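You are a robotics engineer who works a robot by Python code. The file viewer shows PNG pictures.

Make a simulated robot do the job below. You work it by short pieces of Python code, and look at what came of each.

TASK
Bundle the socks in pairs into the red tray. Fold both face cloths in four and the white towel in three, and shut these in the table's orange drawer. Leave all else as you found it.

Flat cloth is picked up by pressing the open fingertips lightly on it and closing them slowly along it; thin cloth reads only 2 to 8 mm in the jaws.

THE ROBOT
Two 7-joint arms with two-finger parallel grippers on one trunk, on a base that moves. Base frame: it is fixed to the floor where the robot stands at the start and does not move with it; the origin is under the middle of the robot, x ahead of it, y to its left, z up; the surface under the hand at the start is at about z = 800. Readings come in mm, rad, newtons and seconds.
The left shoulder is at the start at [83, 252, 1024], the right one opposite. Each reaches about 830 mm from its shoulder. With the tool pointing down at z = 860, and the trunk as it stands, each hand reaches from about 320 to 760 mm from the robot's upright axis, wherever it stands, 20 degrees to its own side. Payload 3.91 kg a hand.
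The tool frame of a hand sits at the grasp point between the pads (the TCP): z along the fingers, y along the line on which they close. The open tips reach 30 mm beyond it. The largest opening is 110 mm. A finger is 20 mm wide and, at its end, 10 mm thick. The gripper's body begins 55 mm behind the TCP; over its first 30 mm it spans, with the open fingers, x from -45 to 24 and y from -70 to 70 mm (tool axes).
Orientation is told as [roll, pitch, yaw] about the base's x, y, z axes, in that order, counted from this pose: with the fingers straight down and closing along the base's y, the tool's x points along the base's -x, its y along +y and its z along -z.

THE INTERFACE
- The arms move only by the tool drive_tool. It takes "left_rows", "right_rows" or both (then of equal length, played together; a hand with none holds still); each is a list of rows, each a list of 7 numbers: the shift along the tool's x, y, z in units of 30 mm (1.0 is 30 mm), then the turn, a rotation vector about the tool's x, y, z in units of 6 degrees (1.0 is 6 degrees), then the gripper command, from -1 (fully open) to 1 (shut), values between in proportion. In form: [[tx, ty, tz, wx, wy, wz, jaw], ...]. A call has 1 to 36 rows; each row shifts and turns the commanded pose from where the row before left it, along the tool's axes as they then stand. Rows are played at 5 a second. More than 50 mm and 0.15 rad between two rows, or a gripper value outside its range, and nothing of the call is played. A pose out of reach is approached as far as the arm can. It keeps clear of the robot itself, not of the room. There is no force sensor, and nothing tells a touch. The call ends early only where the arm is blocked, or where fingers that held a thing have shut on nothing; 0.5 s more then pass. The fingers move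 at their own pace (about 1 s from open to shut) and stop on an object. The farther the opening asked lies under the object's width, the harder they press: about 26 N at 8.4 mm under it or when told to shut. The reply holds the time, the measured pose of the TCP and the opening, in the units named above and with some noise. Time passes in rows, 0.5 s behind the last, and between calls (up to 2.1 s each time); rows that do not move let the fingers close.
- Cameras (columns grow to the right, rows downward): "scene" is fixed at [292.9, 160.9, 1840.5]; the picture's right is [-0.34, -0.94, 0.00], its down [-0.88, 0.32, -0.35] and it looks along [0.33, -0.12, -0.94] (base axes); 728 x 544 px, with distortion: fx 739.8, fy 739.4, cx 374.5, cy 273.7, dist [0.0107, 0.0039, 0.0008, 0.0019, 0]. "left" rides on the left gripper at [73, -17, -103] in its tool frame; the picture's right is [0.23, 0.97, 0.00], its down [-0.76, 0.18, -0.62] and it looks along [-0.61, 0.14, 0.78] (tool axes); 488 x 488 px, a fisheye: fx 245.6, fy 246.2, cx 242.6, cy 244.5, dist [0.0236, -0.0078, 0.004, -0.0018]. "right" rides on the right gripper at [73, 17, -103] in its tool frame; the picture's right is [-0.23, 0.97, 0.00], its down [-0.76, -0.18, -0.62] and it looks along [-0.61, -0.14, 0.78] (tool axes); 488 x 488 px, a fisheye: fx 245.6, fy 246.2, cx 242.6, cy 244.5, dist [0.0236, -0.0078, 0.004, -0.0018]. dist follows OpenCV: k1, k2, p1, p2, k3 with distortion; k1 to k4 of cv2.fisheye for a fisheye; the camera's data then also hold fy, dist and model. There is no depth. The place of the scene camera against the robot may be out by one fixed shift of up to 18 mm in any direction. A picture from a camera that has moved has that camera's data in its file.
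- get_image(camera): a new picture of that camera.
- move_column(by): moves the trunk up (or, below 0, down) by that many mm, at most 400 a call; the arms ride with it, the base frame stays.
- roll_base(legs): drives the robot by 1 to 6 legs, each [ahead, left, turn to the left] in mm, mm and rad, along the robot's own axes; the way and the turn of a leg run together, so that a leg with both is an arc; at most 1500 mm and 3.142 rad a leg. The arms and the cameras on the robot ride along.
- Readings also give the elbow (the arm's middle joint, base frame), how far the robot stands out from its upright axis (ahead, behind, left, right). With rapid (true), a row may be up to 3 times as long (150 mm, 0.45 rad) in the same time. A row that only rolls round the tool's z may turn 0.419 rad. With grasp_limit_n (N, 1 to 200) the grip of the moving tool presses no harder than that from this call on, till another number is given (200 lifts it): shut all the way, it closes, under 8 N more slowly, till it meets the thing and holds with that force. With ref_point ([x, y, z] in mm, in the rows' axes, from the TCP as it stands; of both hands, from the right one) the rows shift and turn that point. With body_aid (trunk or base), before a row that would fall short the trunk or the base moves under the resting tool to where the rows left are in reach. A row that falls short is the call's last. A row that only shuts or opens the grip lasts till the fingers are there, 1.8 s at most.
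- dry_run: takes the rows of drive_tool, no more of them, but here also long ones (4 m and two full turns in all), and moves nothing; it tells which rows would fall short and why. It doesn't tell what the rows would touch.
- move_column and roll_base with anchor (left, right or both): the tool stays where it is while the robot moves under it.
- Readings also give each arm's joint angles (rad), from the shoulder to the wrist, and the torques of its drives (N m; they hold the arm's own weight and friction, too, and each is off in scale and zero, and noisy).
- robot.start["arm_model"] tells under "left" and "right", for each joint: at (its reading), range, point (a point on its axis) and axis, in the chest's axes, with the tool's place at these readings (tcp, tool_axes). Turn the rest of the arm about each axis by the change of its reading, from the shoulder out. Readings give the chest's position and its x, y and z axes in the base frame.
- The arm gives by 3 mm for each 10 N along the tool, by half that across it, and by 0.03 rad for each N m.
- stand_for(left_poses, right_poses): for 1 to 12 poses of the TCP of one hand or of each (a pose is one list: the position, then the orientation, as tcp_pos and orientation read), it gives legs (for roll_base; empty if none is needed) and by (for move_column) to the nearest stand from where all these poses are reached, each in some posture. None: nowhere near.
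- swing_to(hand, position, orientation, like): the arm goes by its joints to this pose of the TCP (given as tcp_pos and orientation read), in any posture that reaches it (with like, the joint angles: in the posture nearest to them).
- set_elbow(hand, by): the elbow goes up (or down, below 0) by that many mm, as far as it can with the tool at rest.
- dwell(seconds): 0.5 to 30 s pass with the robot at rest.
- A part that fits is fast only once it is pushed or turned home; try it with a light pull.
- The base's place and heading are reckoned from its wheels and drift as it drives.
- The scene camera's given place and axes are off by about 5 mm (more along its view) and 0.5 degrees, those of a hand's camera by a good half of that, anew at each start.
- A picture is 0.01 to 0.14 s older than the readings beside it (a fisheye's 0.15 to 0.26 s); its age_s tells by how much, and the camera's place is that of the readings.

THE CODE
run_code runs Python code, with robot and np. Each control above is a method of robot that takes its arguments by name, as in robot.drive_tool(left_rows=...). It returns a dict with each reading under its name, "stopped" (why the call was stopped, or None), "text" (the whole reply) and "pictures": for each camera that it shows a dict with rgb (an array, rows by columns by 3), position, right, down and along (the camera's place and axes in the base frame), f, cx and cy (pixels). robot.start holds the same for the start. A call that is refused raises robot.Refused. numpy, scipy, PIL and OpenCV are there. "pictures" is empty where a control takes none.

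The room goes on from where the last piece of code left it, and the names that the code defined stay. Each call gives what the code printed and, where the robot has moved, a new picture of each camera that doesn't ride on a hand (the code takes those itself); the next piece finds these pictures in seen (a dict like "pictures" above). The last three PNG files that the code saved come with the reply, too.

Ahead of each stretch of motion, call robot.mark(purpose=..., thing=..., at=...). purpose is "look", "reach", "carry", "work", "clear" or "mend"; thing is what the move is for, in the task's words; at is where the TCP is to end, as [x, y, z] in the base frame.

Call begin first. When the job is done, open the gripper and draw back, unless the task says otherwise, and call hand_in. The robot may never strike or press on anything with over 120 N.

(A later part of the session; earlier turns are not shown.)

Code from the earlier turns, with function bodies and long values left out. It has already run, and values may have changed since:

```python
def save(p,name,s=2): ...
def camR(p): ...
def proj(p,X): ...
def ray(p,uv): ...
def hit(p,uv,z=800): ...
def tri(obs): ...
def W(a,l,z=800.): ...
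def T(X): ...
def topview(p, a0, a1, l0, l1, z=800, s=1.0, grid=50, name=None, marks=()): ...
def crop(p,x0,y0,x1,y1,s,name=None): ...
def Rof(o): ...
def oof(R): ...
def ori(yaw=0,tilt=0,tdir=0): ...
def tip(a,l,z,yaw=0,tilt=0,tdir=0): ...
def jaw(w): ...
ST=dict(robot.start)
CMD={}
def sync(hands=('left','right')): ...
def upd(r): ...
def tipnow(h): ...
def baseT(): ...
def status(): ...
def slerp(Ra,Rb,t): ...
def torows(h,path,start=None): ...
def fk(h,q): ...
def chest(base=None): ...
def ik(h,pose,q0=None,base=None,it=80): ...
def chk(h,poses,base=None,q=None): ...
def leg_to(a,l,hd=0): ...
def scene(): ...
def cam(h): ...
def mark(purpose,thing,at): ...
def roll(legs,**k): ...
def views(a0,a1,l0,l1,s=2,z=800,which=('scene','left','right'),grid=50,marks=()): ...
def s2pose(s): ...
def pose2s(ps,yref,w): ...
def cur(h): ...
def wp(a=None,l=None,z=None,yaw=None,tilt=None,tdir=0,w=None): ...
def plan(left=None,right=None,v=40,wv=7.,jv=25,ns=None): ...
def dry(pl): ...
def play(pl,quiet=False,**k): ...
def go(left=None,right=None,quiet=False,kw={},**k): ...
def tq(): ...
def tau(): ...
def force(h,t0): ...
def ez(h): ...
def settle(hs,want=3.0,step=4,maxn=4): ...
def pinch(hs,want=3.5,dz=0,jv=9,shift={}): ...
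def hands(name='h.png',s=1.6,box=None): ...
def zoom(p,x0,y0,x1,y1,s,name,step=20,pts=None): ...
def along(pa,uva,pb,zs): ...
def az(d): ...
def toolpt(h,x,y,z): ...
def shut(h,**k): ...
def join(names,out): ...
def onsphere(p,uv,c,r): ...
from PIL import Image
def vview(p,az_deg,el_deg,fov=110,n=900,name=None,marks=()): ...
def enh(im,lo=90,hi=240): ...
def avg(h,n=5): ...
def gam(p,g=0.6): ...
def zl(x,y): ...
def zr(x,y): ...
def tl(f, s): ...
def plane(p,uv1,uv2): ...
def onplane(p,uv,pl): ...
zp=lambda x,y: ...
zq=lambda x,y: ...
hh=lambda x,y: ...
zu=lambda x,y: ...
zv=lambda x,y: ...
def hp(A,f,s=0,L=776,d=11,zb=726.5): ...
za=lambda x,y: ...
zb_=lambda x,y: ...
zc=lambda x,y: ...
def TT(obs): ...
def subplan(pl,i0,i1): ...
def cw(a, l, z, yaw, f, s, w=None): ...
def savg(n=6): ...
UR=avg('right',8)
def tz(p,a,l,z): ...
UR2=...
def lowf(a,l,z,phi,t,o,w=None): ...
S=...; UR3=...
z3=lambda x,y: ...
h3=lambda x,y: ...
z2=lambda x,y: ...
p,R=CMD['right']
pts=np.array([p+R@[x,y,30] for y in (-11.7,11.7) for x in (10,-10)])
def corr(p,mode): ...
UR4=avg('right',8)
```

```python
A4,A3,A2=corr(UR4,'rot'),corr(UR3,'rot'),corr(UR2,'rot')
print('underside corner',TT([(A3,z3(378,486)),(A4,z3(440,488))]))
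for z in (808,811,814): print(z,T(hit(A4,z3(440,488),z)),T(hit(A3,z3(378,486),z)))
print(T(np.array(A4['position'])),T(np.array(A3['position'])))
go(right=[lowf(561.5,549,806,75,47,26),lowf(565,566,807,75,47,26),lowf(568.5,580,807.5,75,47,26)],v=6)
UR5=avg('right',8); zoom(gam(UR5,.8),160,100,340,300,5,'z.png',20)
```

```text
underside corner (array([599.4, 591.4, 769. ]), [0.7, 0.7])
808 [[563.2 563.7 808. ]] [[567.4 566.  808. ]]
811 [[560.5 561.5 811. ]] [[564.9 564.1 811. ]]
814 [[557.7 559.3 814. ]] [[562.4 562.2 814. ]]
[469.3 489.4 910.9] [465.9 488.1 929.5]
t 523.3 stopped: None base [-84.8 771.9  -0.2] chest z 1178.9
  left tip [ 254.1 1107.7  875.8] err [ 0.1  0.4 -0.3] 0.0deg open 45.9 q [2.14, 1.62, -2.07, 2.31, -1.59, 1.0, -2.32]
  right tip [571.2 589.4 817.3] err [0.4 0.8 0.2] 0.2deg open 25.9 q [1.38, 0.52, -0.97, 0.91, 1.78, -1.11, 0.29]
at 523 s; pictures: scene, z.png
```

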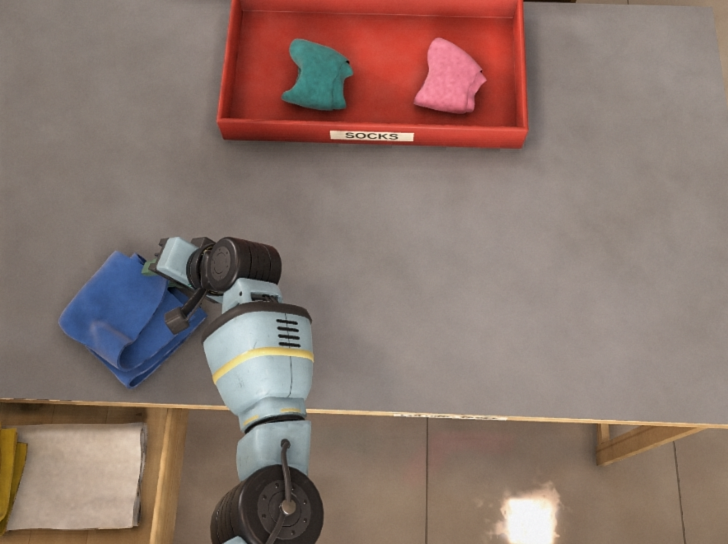

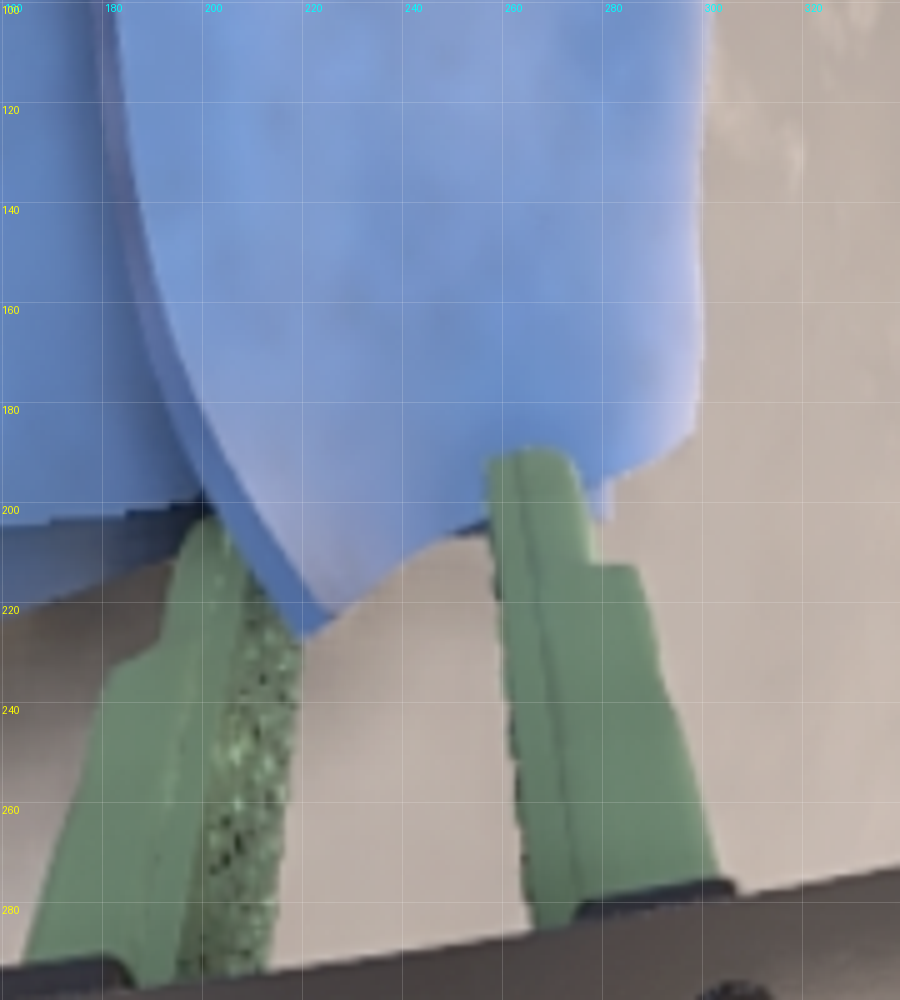

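```python
x=lowf(569,582,810,75,47,3,w=0); shut('right',a=x[0],l=x[1],z=x[2])
UR5=avg('right',3); zoom(gam(UR5,.8),160,100,340,300,3,'a.png',20)
if ST['right_opening']>1:
    mark('mend','blue face cloth: corner of the top layer',W(523,535,816))
    go(right=[lowf(552,565,817,71,47,3,w=0),lowf(523,535,815,62,47,3,w=0)],v=9)
HL,HR=hands('h.png',1.6); S=savg(); UR6=corr(avg('right',6),'rot')
topview(UR6,380,680,460,760,z=808,s=2.5,name='c.png'); topview(S,380,680,460,760,z=812,s=2.5,name='b.png'); join(['c.png','b.png'],'t.png')
```

```text
t 524.2 stopped: None base [-84.8 771.9  -0.2] chest z 1178.9
  left tip [ 254.1 1107.7  875.8] err [-0.   0.3 -0.3] 0.0deg open 45.9 q [2.14, 1.62, -2.07, 2.31, -1.59, 1.0, -2.32]
  right tip [570.2 584.1 811.6] err [0.9 1.1 0.4] 0.2deg open 2.7 q [1.37, 0.52, -0.96, 0.9, 1.79, -1.12, 0.27]
t 526.2 stopped: None base [-84.8 771.9  -0.2] chest z 1178.3
  left tip [ 254.1 1107.7  875.8] err [-0.   0.3 -0.3] 0.0deg open 45.9 q [2.15, 1.62, -2.07, 2.31, -1.59, 1.0, -2.32]
  right tip [523.5 536.8 816.7] err [-0.   0.8  0.5] 0.2deg open 2.7 q [1.22, 0.82, -0.97, 1.37, 1.73, -0.87, 0.64]
at 526 s; pictures: scene, a.png, h.png, t.png
```

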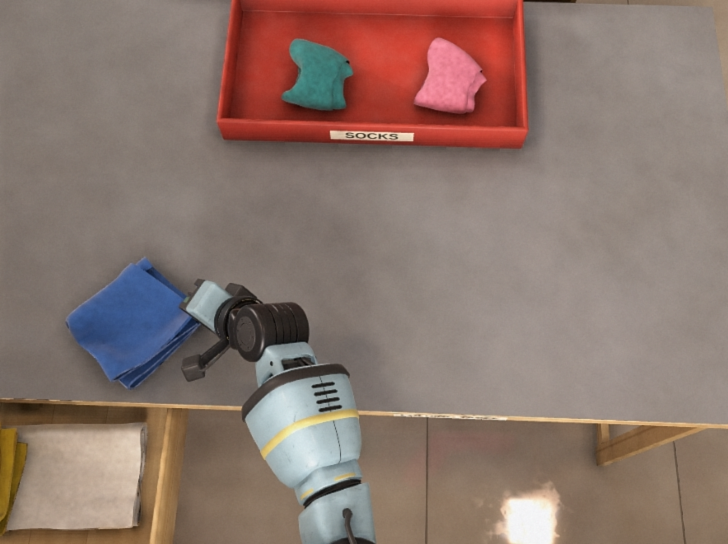

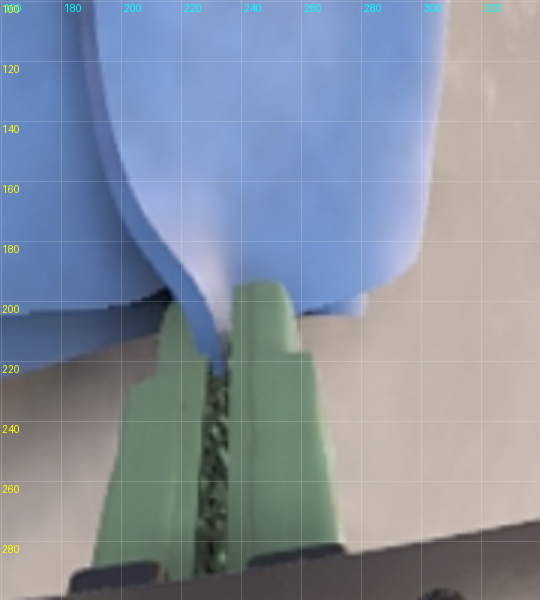

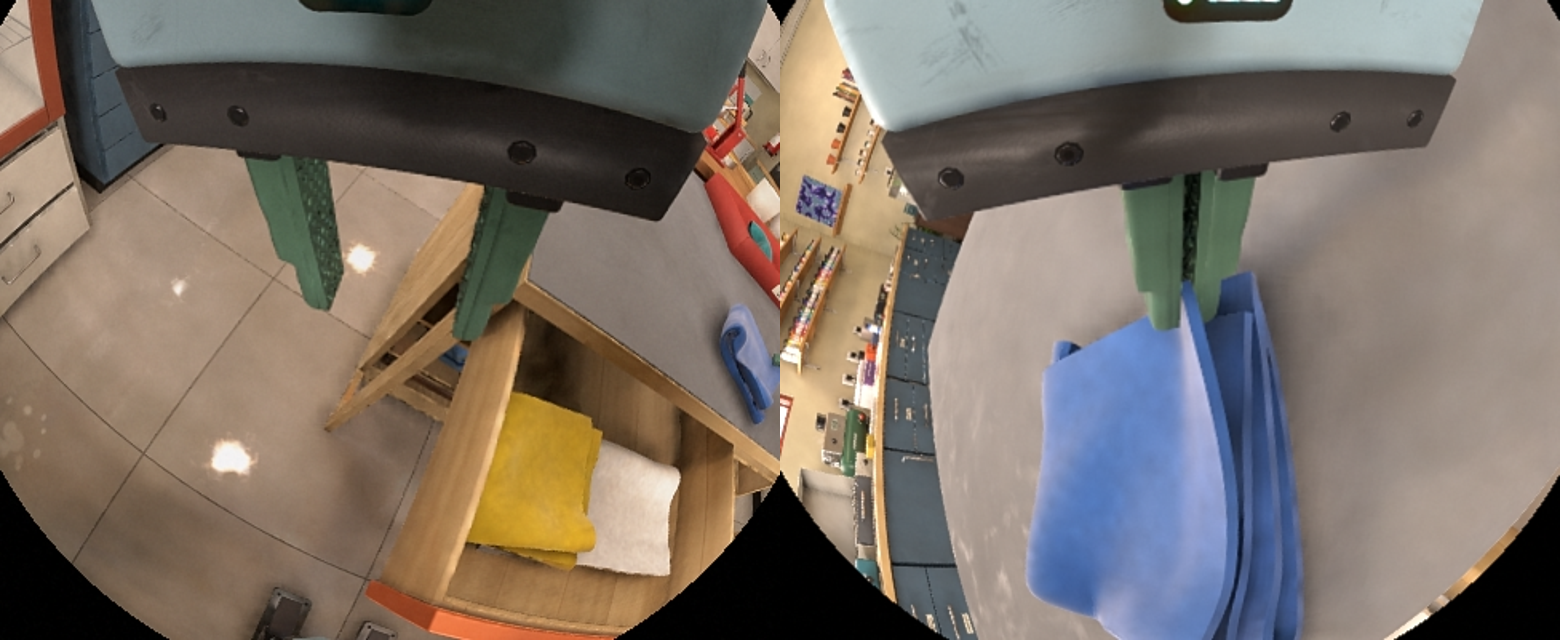

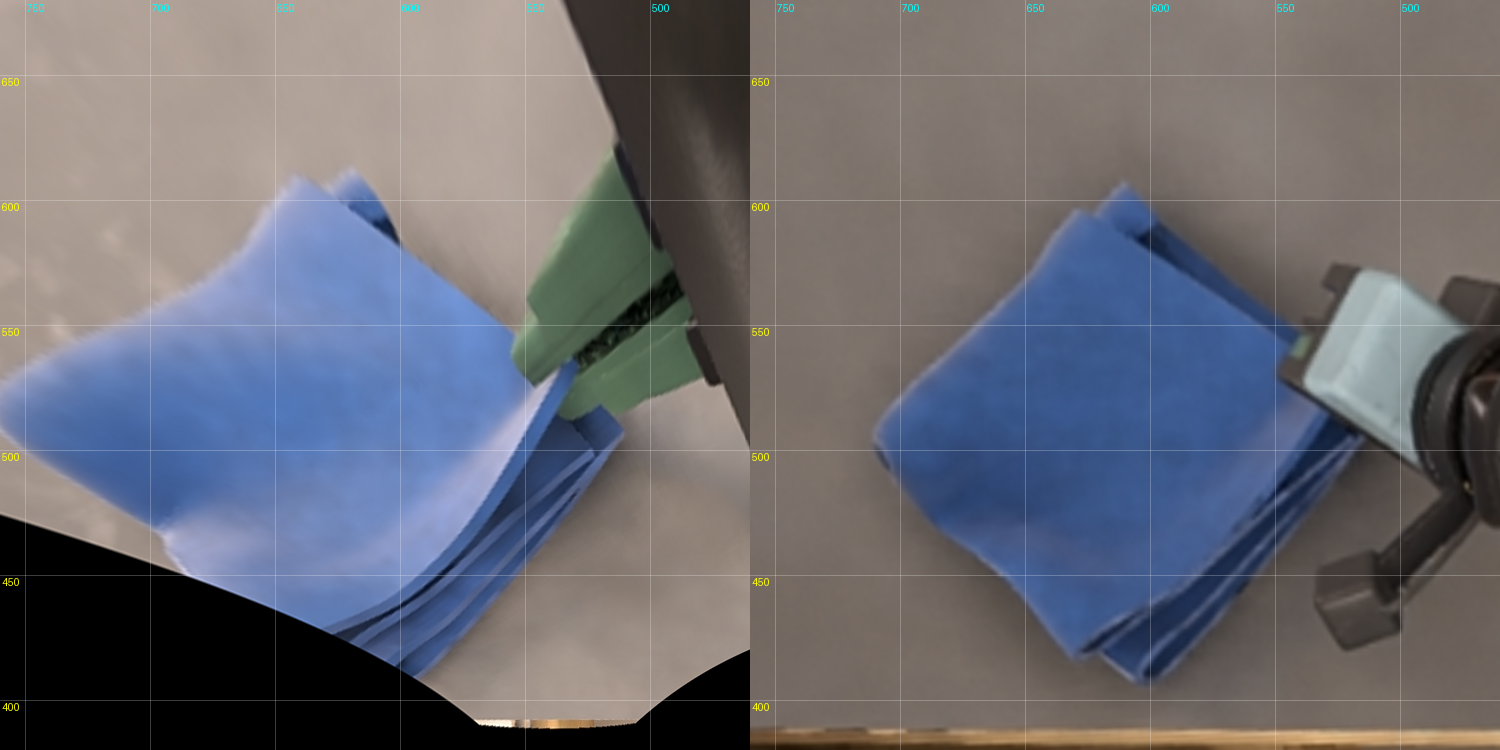

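```python
mark('clear','blue face cloth',W(505,500,860))
pl=plan(right=[lowf(519,529,813,62,47,3,w=0),lowf(519,529,813,62,47,16),lowf(507,506,818,62,47,20),wp(480,520,890,55,15,62,44)],v=[6,6,10,26],jv=10)
r=dry(pl)
if 'every row' in r['text']: play(pl)
HL,HR=hands('h.png',1.6); S=savg(); UR6=corr(avg('right',6),'rot')
topview(UR6,380,680,460,760,z=806,s=2.5,name='c.png'); topview(S,380,680,460,760,z=812,s=2.5,name='b.png'); join(['c.png','b.png'],'t.png')
```

```text
dry 21 rows: every row is in reach
t 531.0 stopped: None base [-84.8 771.9  -0.2] chest z 1179.3
  left tip [ 254.1 1107.7  875.8] err [-0.   0.3 -0.3] 0.0deg open 45.9 q [2.14, 1.62, -2.07, 2.31, -1.6, 1.0, -2.32]
  right tip [479.8 520.7 890.2] err [-0.2  0.7  0.2] 0.2deg open 44.3 q [1.56, 0.83, -1.17, 1.6, 1.39, -1.42, -0.26]
at 531 s; pictures: scene, h.png, t.png
```

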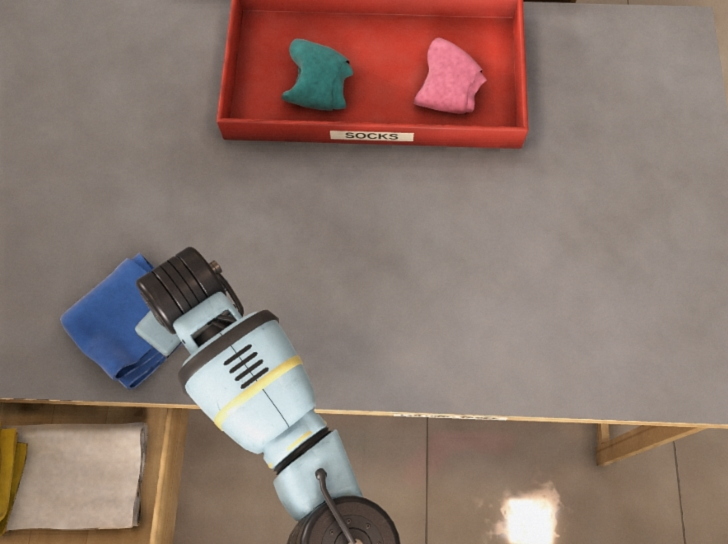

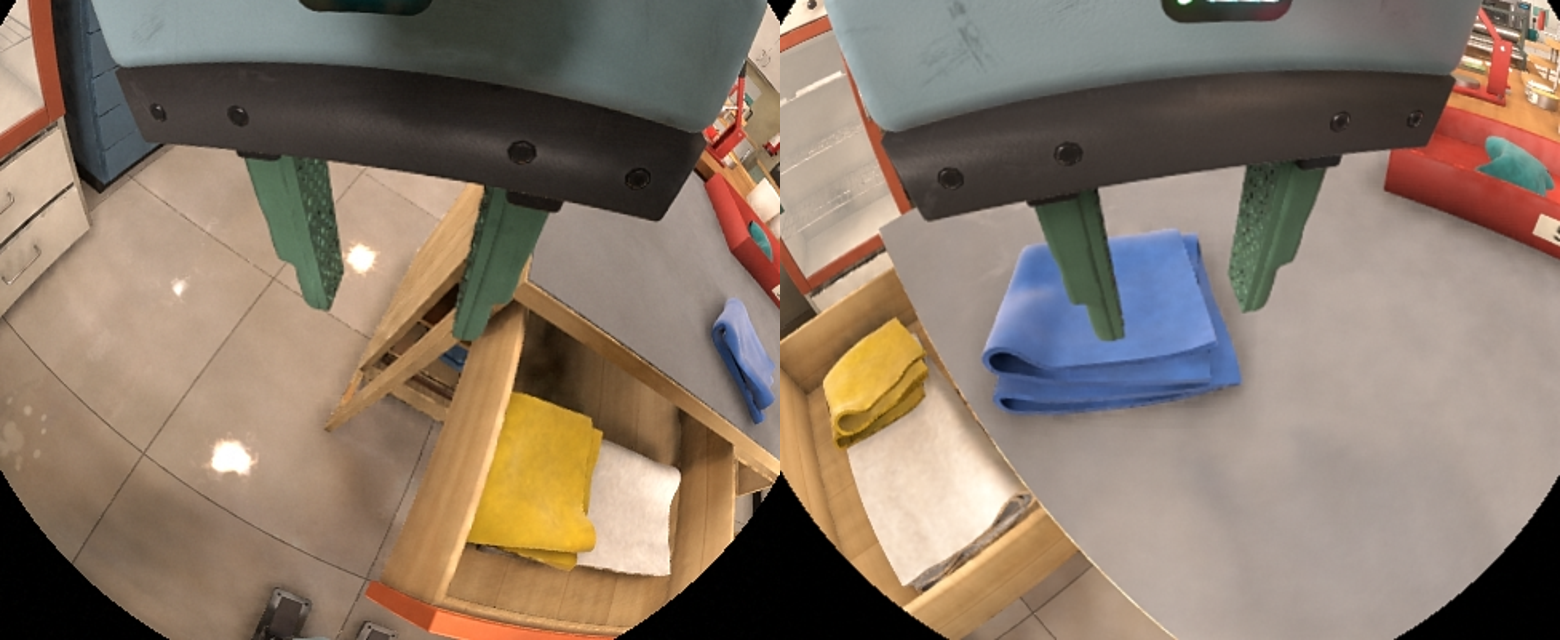

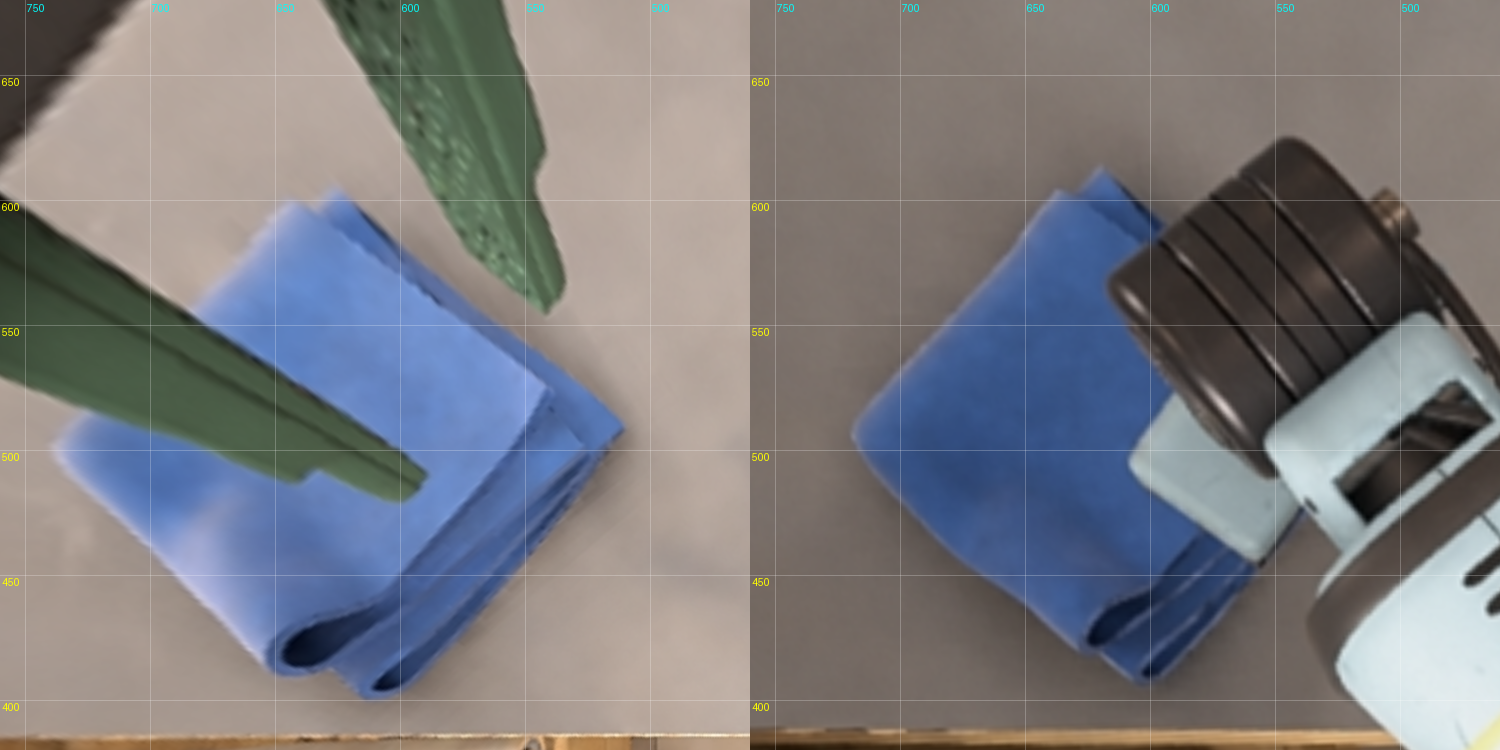

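```python
mark('reach','blue face cloth: open edge',W(483,565,803))
pl=plan(right=[cw(481,556,860,118,2,-8,56),cw(483,563,835,139,0,-10,56),cw(483.5,564.5,811,139,0,-10)],v=[26,20,11]); r=dry(pl)
if 'every row' in r['text']:
    play(pl); settle(['right'],want=3,maxn=5)
    HL,HR=hands('h.png',1.6)
```

```text
dry 16 rows: every row is in reach
t 534.8 stopped: None base [-84.8 771.9  -0.2] chest z 1178.9
  left tip [ 254.1 1107.7  875.9] err [-0.   0.3 -0.2] 0.0deg open 45.9 q [2.14, 1.62, -2.07, 2.31, -1.59, 1.0, -2.32]
  right tip [483.6 565.1 811. ] err [ 0.   0.7 -0. ] 0.2deg open 55.4 q [1.56, 0.68, -1.38, 1.51, 1.26, -1.31, -1.62]
contact {'right': (np.float64(801.6), np.float64(2.6))}
at 537 s; pictures: scene, h.png
```

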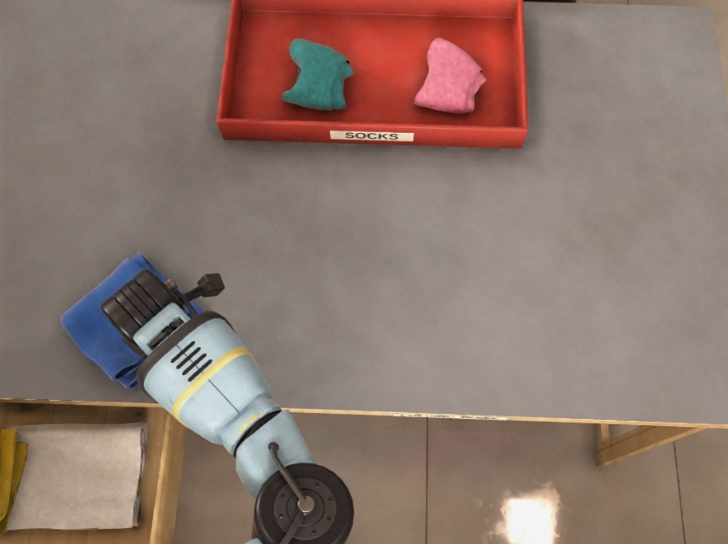

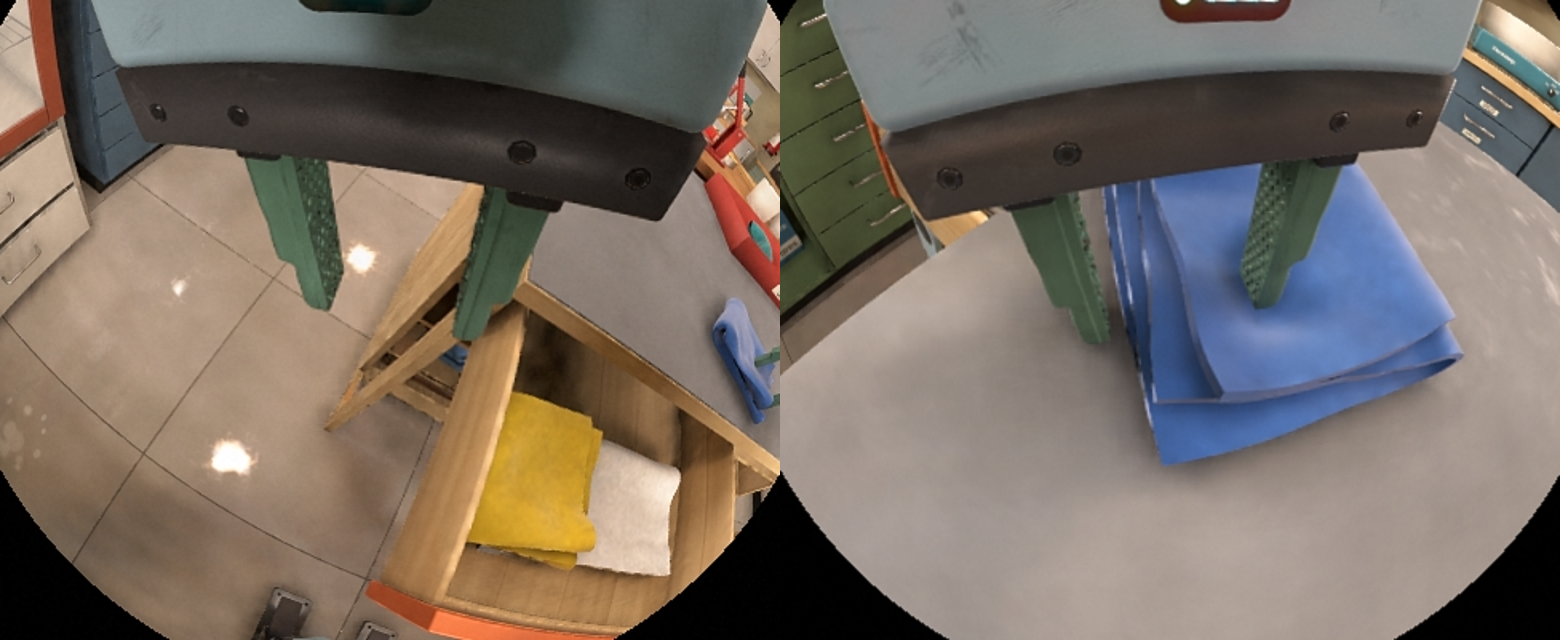

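```python
pinch(['right'],want=3,dz=1)
a=crop(cam('right'),0,0,488,400,1.6).rotate(180); a.save('a.png')
if ST['right_opening']>7:
    mark('carry','blue face cloth into the orange drawer',W(252,672,690))
    go(right=[cw(485,566,828,139,0,-7),cw(492,578,872,134,0,0)],v=[12,20])
HL,HR=hands('h.png',1.6)
```

```text
t 539.5 stopped: None base [-84.8 771.9  -0.2] chest z 1178.8
  left tip [ 253.7 1108.   875.7] err [-0.4  0.7 -0.4] 0.1deg open 45.9 q [2.14, 1.62, -2.07, 2.31, -1.6, 1.0, -2.32]
  right tip [486.4 567.7 804.4] err [2.6 2.9 6.8] 0.9deg open 13.5 q [1.55, 0.67, -1.37, 1.49, 1.25, -1.28, -1.63]
t 541.1 stopped: None base [-84.8 771.9  -0.2] chest z 1178.1
  left tip [ 254.4 1107.6  876.3] err [0.2 0.2 0.2] 0.1deg open 45.9 q [2.15, 1.62, -2.06, 2.31, -1.59, 1.0, -2.32]
  right tip [492.3 578.3 873.4] err [0.2 0.3 1.4] 0.2deg open 11.1 q [1.72, 0.55, -1.39, 1.4, 1.35, -1.57, -1.51]
at 541 s; pictures: scene, a.png, h.png
```

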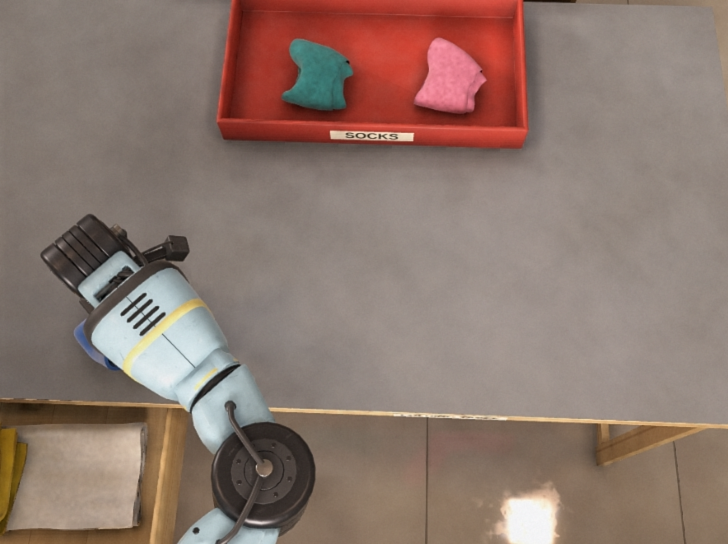

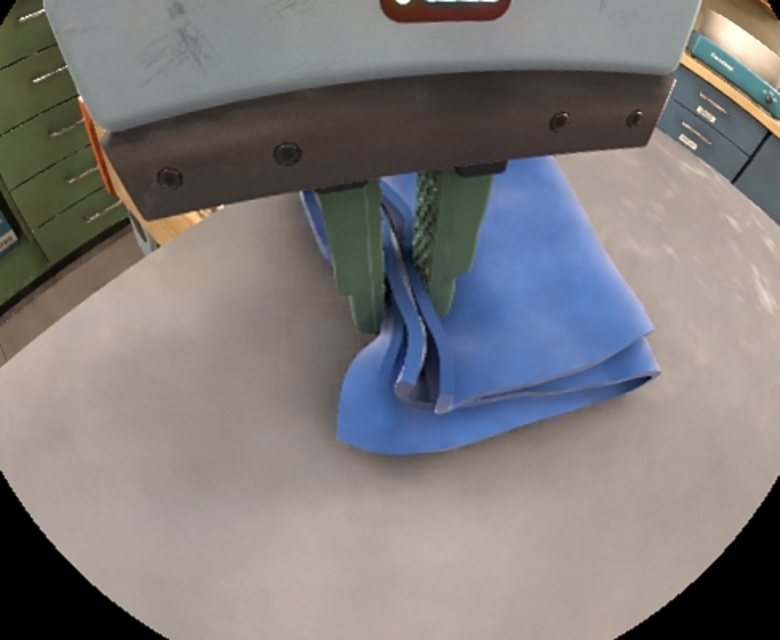

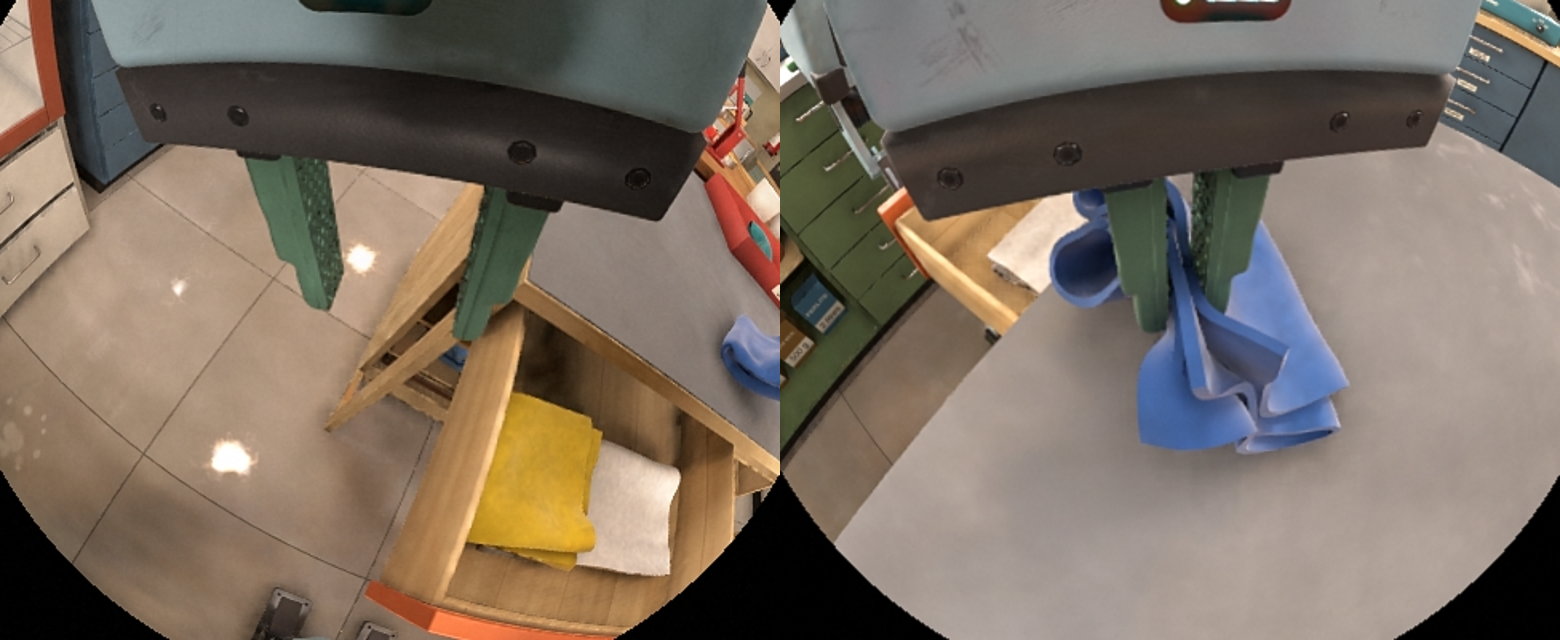

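```python
status()
```

```text
t 541.1 stopped: None base [-84.8 771.9  -0.2] chest z 1178.1
  left tip [ 254.4 1107.6  876.3] err [0.2 0.2 0.2] 0.1deg open 45.9 q [2.15, 1.62, -2.06, 2.31, -1.59, 1.0, -2.32]
  right tip [492.3 578.3 873.4] err [0.2 0.3 1.4] 0.2deg open 11.1 q [1.72, 0.55, -1.39, 1.4, 1.35, -1.57, -1.51]
at 541 s; pictures: none, as the robot has not moved
```

```python
ps=hands('h.png',1.6,(0,0,488,488))
s=savg()
Image.fromarray(s['rgb']).resize((1456,1088)).save('s.png')
pl_=avg('left',4)
topview(gam(pl_,0.6) if isinstance(gam(pl_,0.6),dict) else pl_,120,460,540,1000,z=672,s=2.2,name='tv.png');
```

```text
at 542 s; pictures: h.png, s.png, tv.png
```

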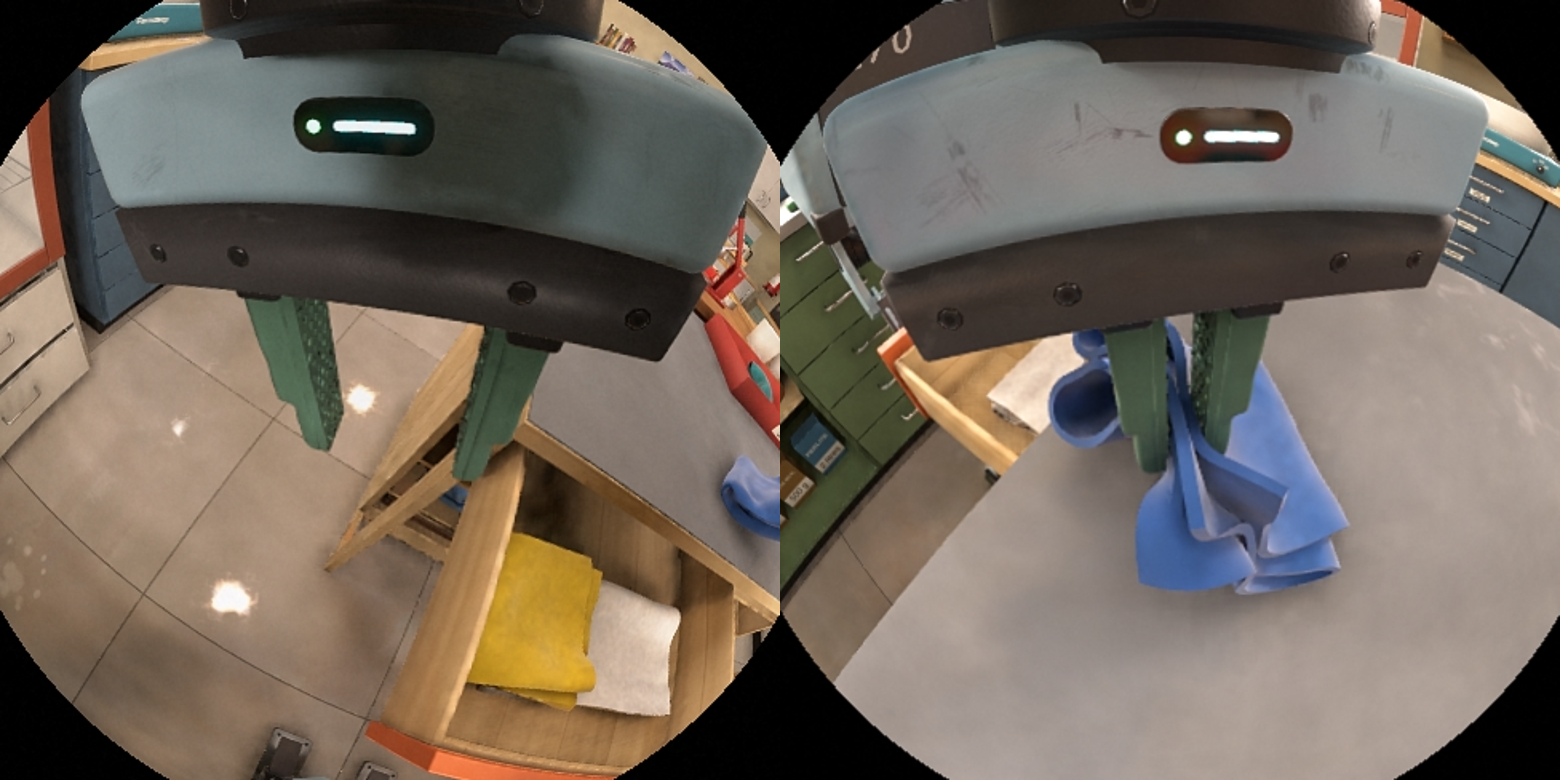

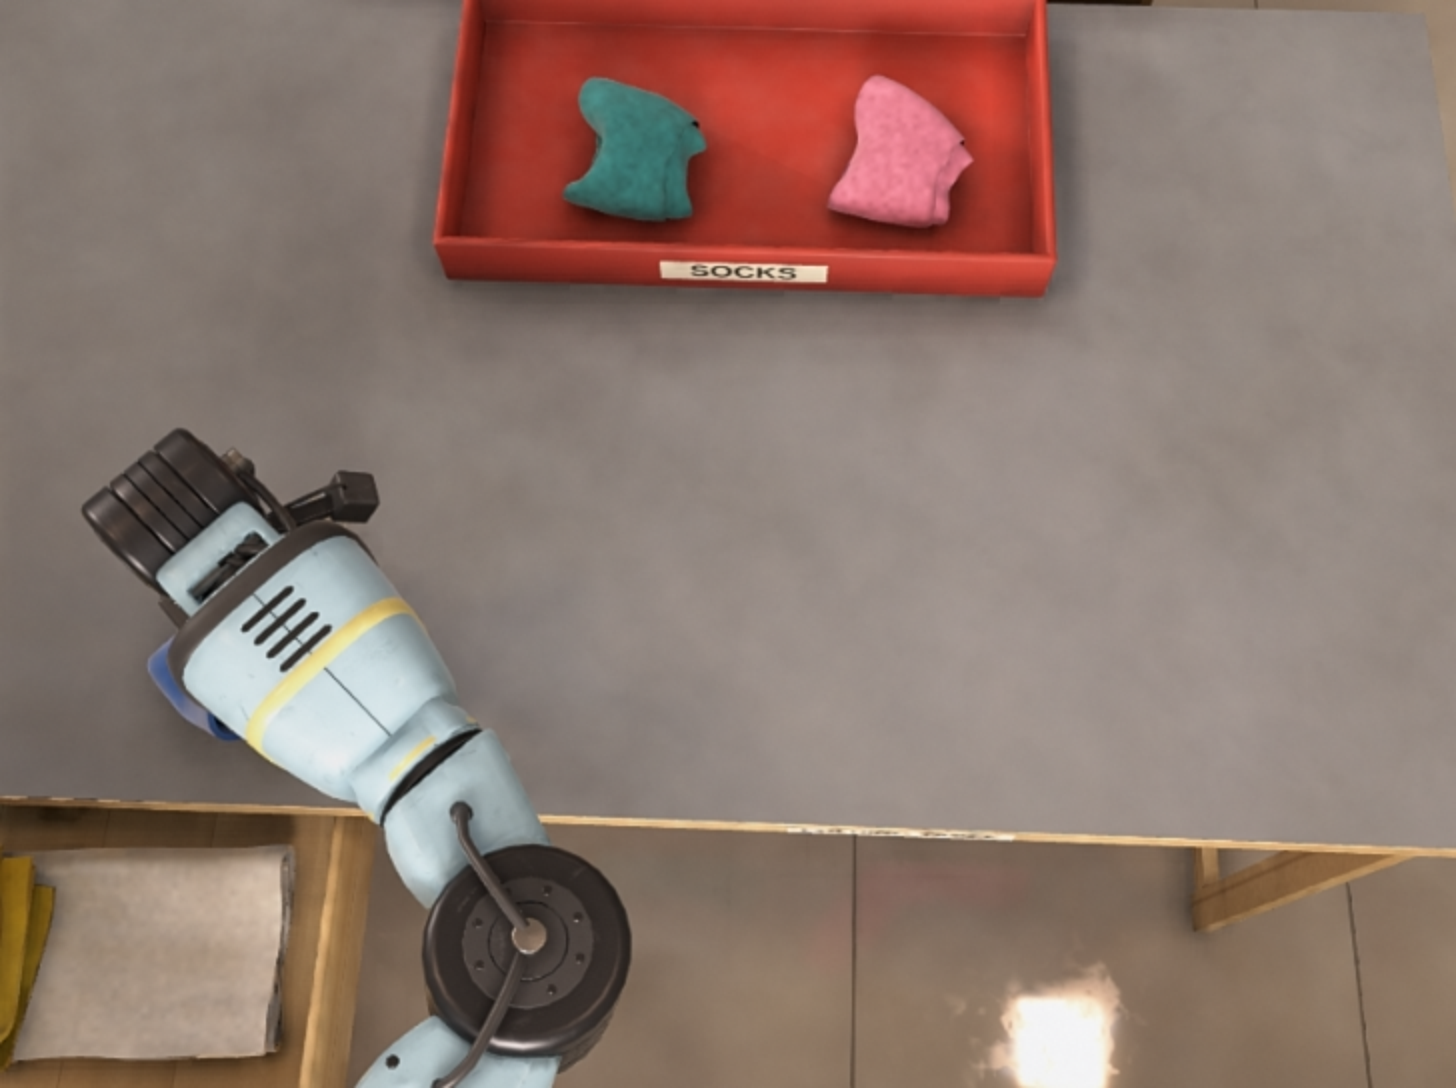

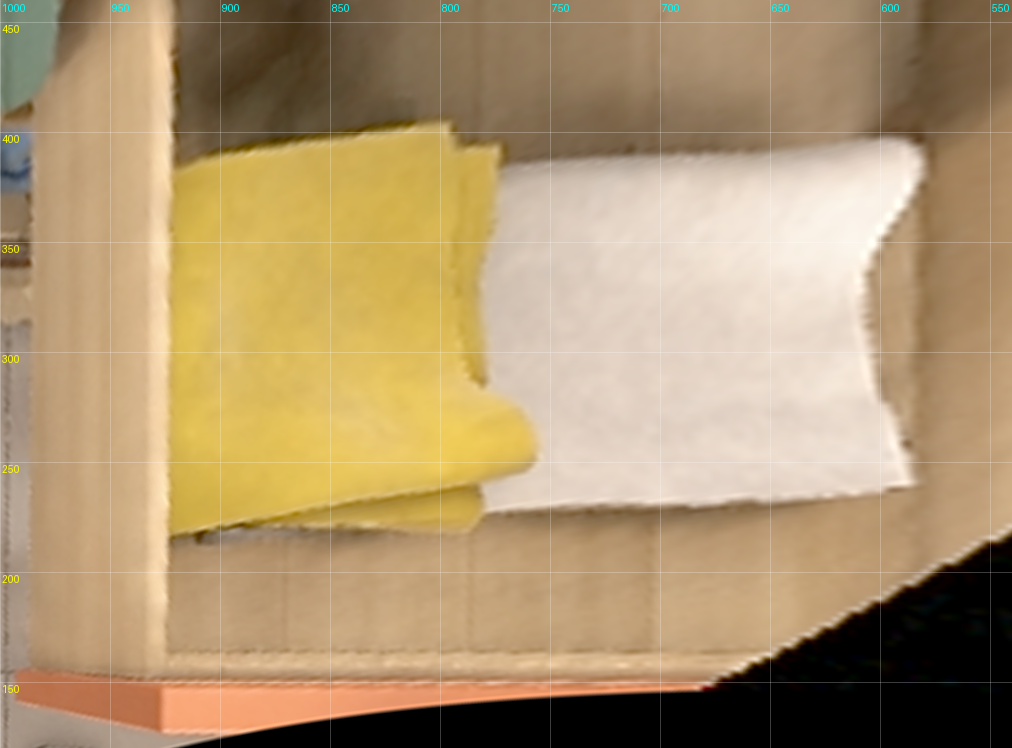

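```python
pl=plan(right=[wp(497,590,925,128,0),wp(470,615,962,116,0),wp(390,655,950,98,0),wp(350,672,880,90,0),wp(354,672,835,90,0)],v=[22,24,28,26,18],wv=6)
r=dry(pl); print(r['text'][:400]); print(len(pl['right']['rows']))
if 'every row' in r['text']:
    mark('carry','blue face cloth',W(252,672,715))
    play(pl)
    ps=hands('h.png',1.6,(0,0,488,488))
    pL=avg('left',4)
    vview(pL,-78,-17,50,900,name='v.png',marks=[tuple(tipnow('right'))])
```

```text
dry 14 rows: every row is in reach
every row is in reach
14
t 544.9 stopped: None base [-84.8 771.9  -0.2] chest z 1179.0
  left tip [ 254.4 1107.8  876.1] err [0.3 0.4 0. ] 0.1deg open 45.9 q [2.14, 1.62, -2.07, 2.31, -1.6, 1.0, -2.32]
  right tip [354.5 672.8 835.4] err [0.5 0.9 0.4] 0.3deg open 9.7 q [1.57, 0.52, -1.44, 1.87, 1.22, -1.61, -0.25]
at 546 s; pictures: scene, h.png, v.png
```

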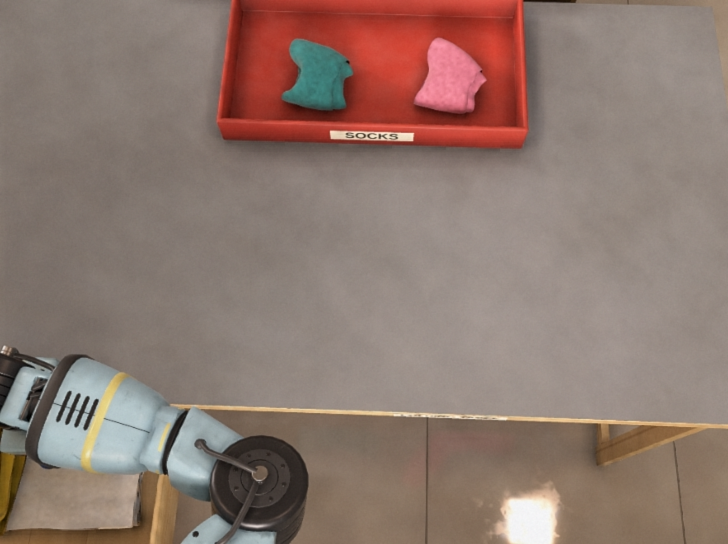

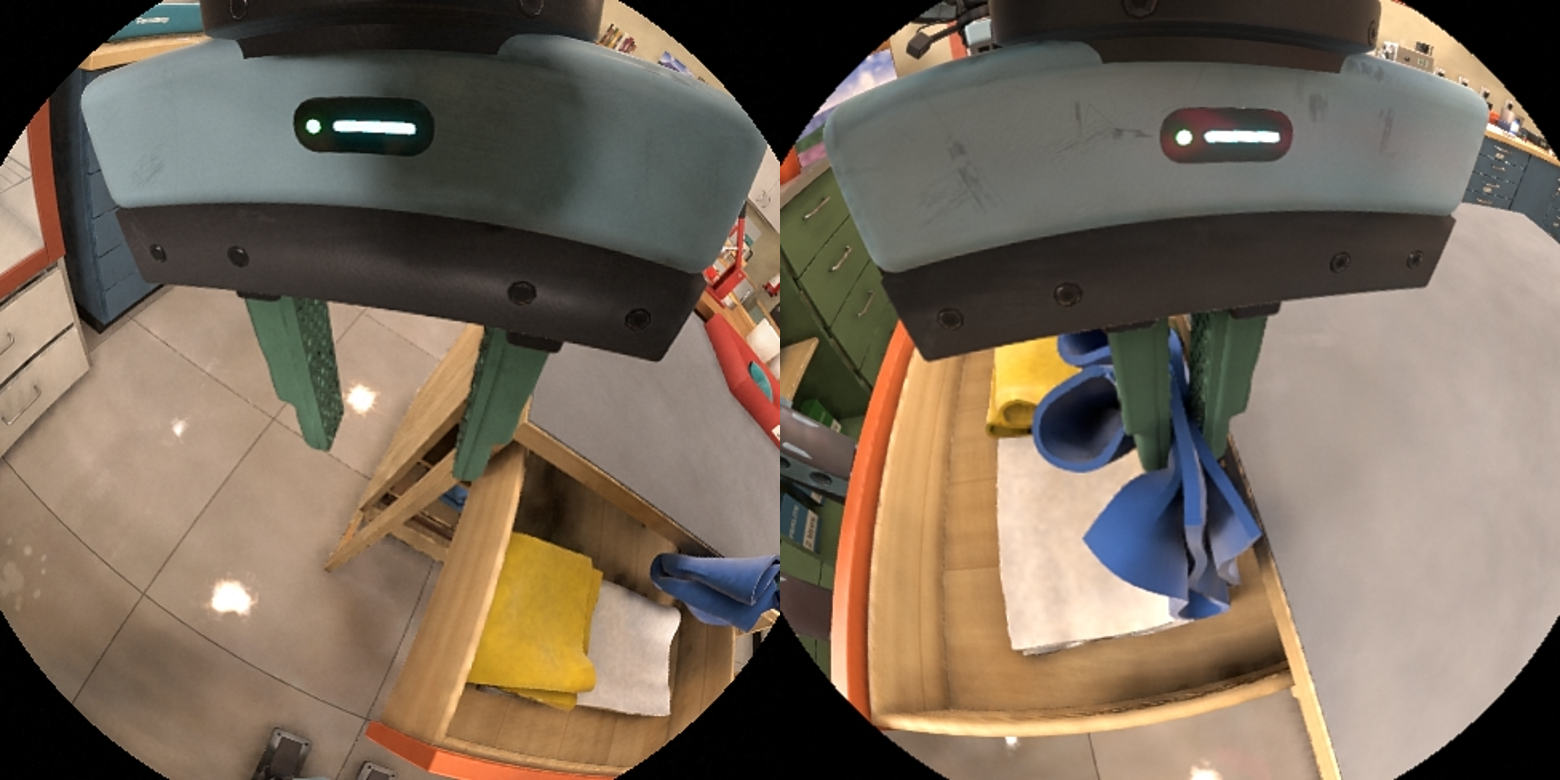

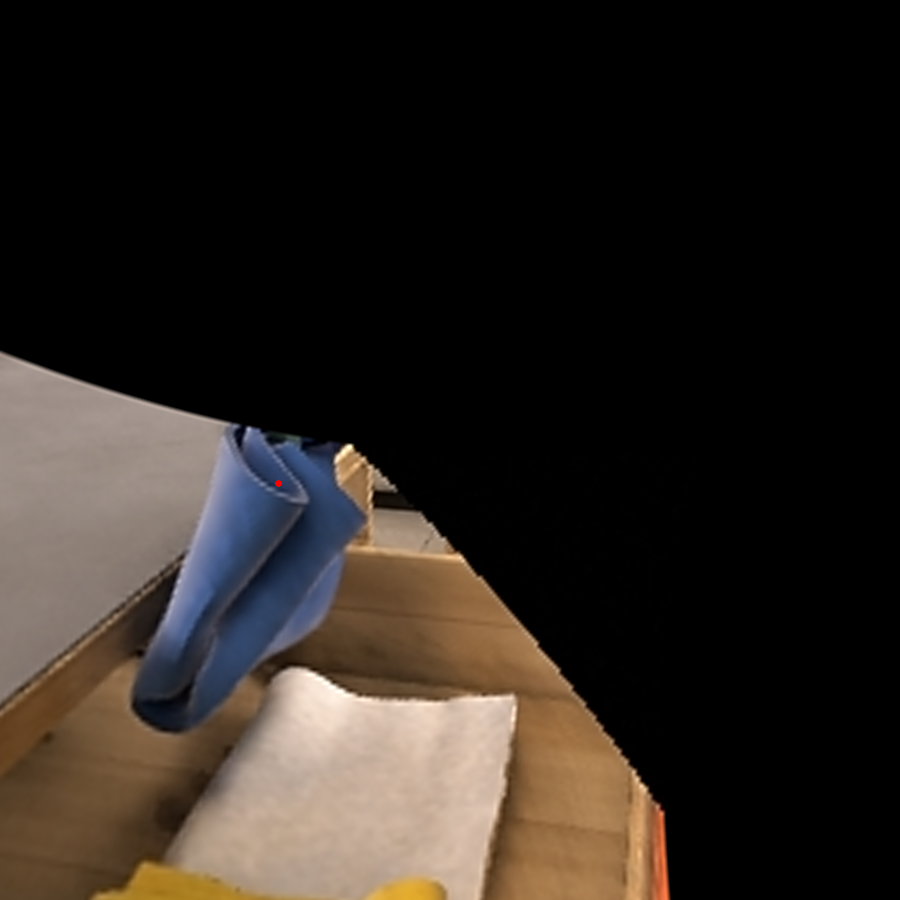

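```python
def vray(p,az_deg,el_deg,fov,n,x,y):
    d=np.array([np.cos(np.radians(el_deg))*np.cos(np.radians(az_deg)),np.cos(np.radians(el_deg))*np.sin(np.radians(az_deg)),np.sin(np.radians(el_deg))])
    d=W(*d); r=np.cross(d,[0,0,1.]); r/=np.linalg.norm(r); dn=np.cross(d,r)
    f=n/2/np.tan(np.radians(fov/2)); v=d+(x-n/2)/f*r+(y-n/2)/f*dn
    return T(np.array(p['position'])),T(v/np.linalg.norm(v)*1000)/1000
for nm,xy in dict(hub=(170,728),crease_top=(305,500),crease_bot=(365,518),spine_r=(335,590),towel_far=(290,670),towel_near=(515,697)).items():
    o,v=vray(pL,-78,-17,50,900,*xy)
    print(nm,[ (o+v*(L-o[1])/v[1]).round().tolist() for L in (770,740,710,680,620)])
pR=corr(avg('right',4),'rot')
topview(pR,140,460,540,900,z=668,s=2.6,name='tv.png');
```

```text
hub [[374.0, 770.0, 747.0], [392.0, 740.0, 726.0], [409.0, 710.0, 704.0], [427.0, 680.0, 683.0], [462.0, 620.0, 640.0]]
crease_top [[303.0, 770.0, 865.0], [314.0, 740.0, 853.0], [326.0, 710.0, 842.0], [337.0, 680.0, 830.0], [361.0, 620.0, 807.0]]
crease_bot [[277.0, 770.0, 859.0], [287.0, 740.0, 847.0], [296.0, 710.0, 835.0], [305.0, 680.0, 823.0], [324.0, 620.0, 799.0]]
spine_r [[291.0, 770.0, 825.0], [302.0, 740.0, 810.0], [312.0, 710.0, 796.0], [323.0, 680.0, 781.0], [344.0, 620.0, 751.0]]
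towel_far [[313.0, 770.0, 785.0], [326.0, 740.0, 766.0], [338.0, 710.0, 748.0], [351.0, 680.0, 730.0], [376.0, 620.0, 693.0]]
towel_near [[214.0, 770.0, 784.0], [218.0, 740.0, 765.0], [222.0, 710.0, 747.0], [226.0, 680.0, 729.0], [234.0, 620.0, 692.0]]
at 546 s; pictures: tv.png
```

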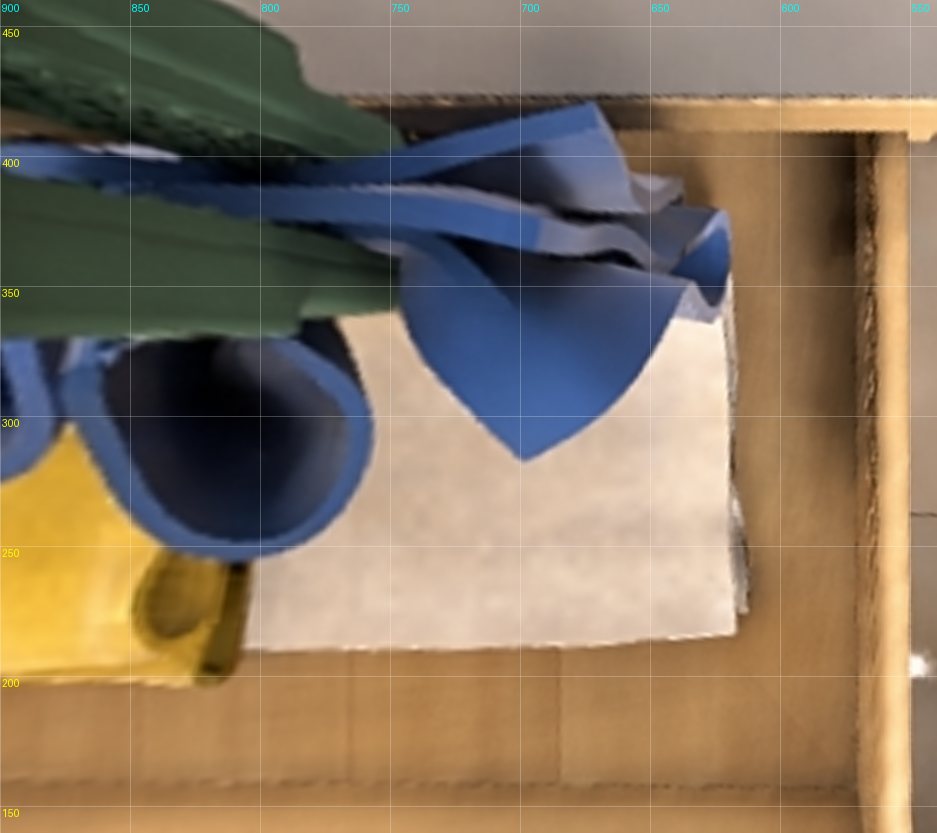

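```python
pl=plan(right=[wp(357,672,800),wp(352,672,776),wp(330,672,753),wp(298,672,722,90,2,0),wp(274,672,698,90,4,0),wp(258,672,688,90,6,0)],v=[16,14,14,14,12,10],wv=4)
r=dry(pl); print(r['text'][:400]); print(len(pl['right']['rows']))
if 'every row' in r['text']:
    play(pl)
    ps=hands('h.png',1.6,(0,0,488,488))
    pL=avg('left',4)
    vview(pL,-82,-30,50,900,name='v.png',marks=[tuple(tipnow('right'))])
```

```text
dry 15 rows: every row is in reach
every row is in reach
15
t 549.7 stopped: None base [-84.8 771.9  -0.2] chest z 1177.6
  left tip [ 254.2 1107.8  876. ] err [ 0.1  0.5 -0.1] 0.1deg open 45.9 q [2.15, 1.62, -2.06, 2.32, -1.59, 1.01, -2.32]
  right tip [258.5 672.4 688.8] err [0.4 0.3 0.8] 0.3deg open 9.5 q [1.28, 0.55, -1.67, 1.98, 0.72, -1.41, -0.04]
at 550 s; pictures: scene, h.png, v.png
```

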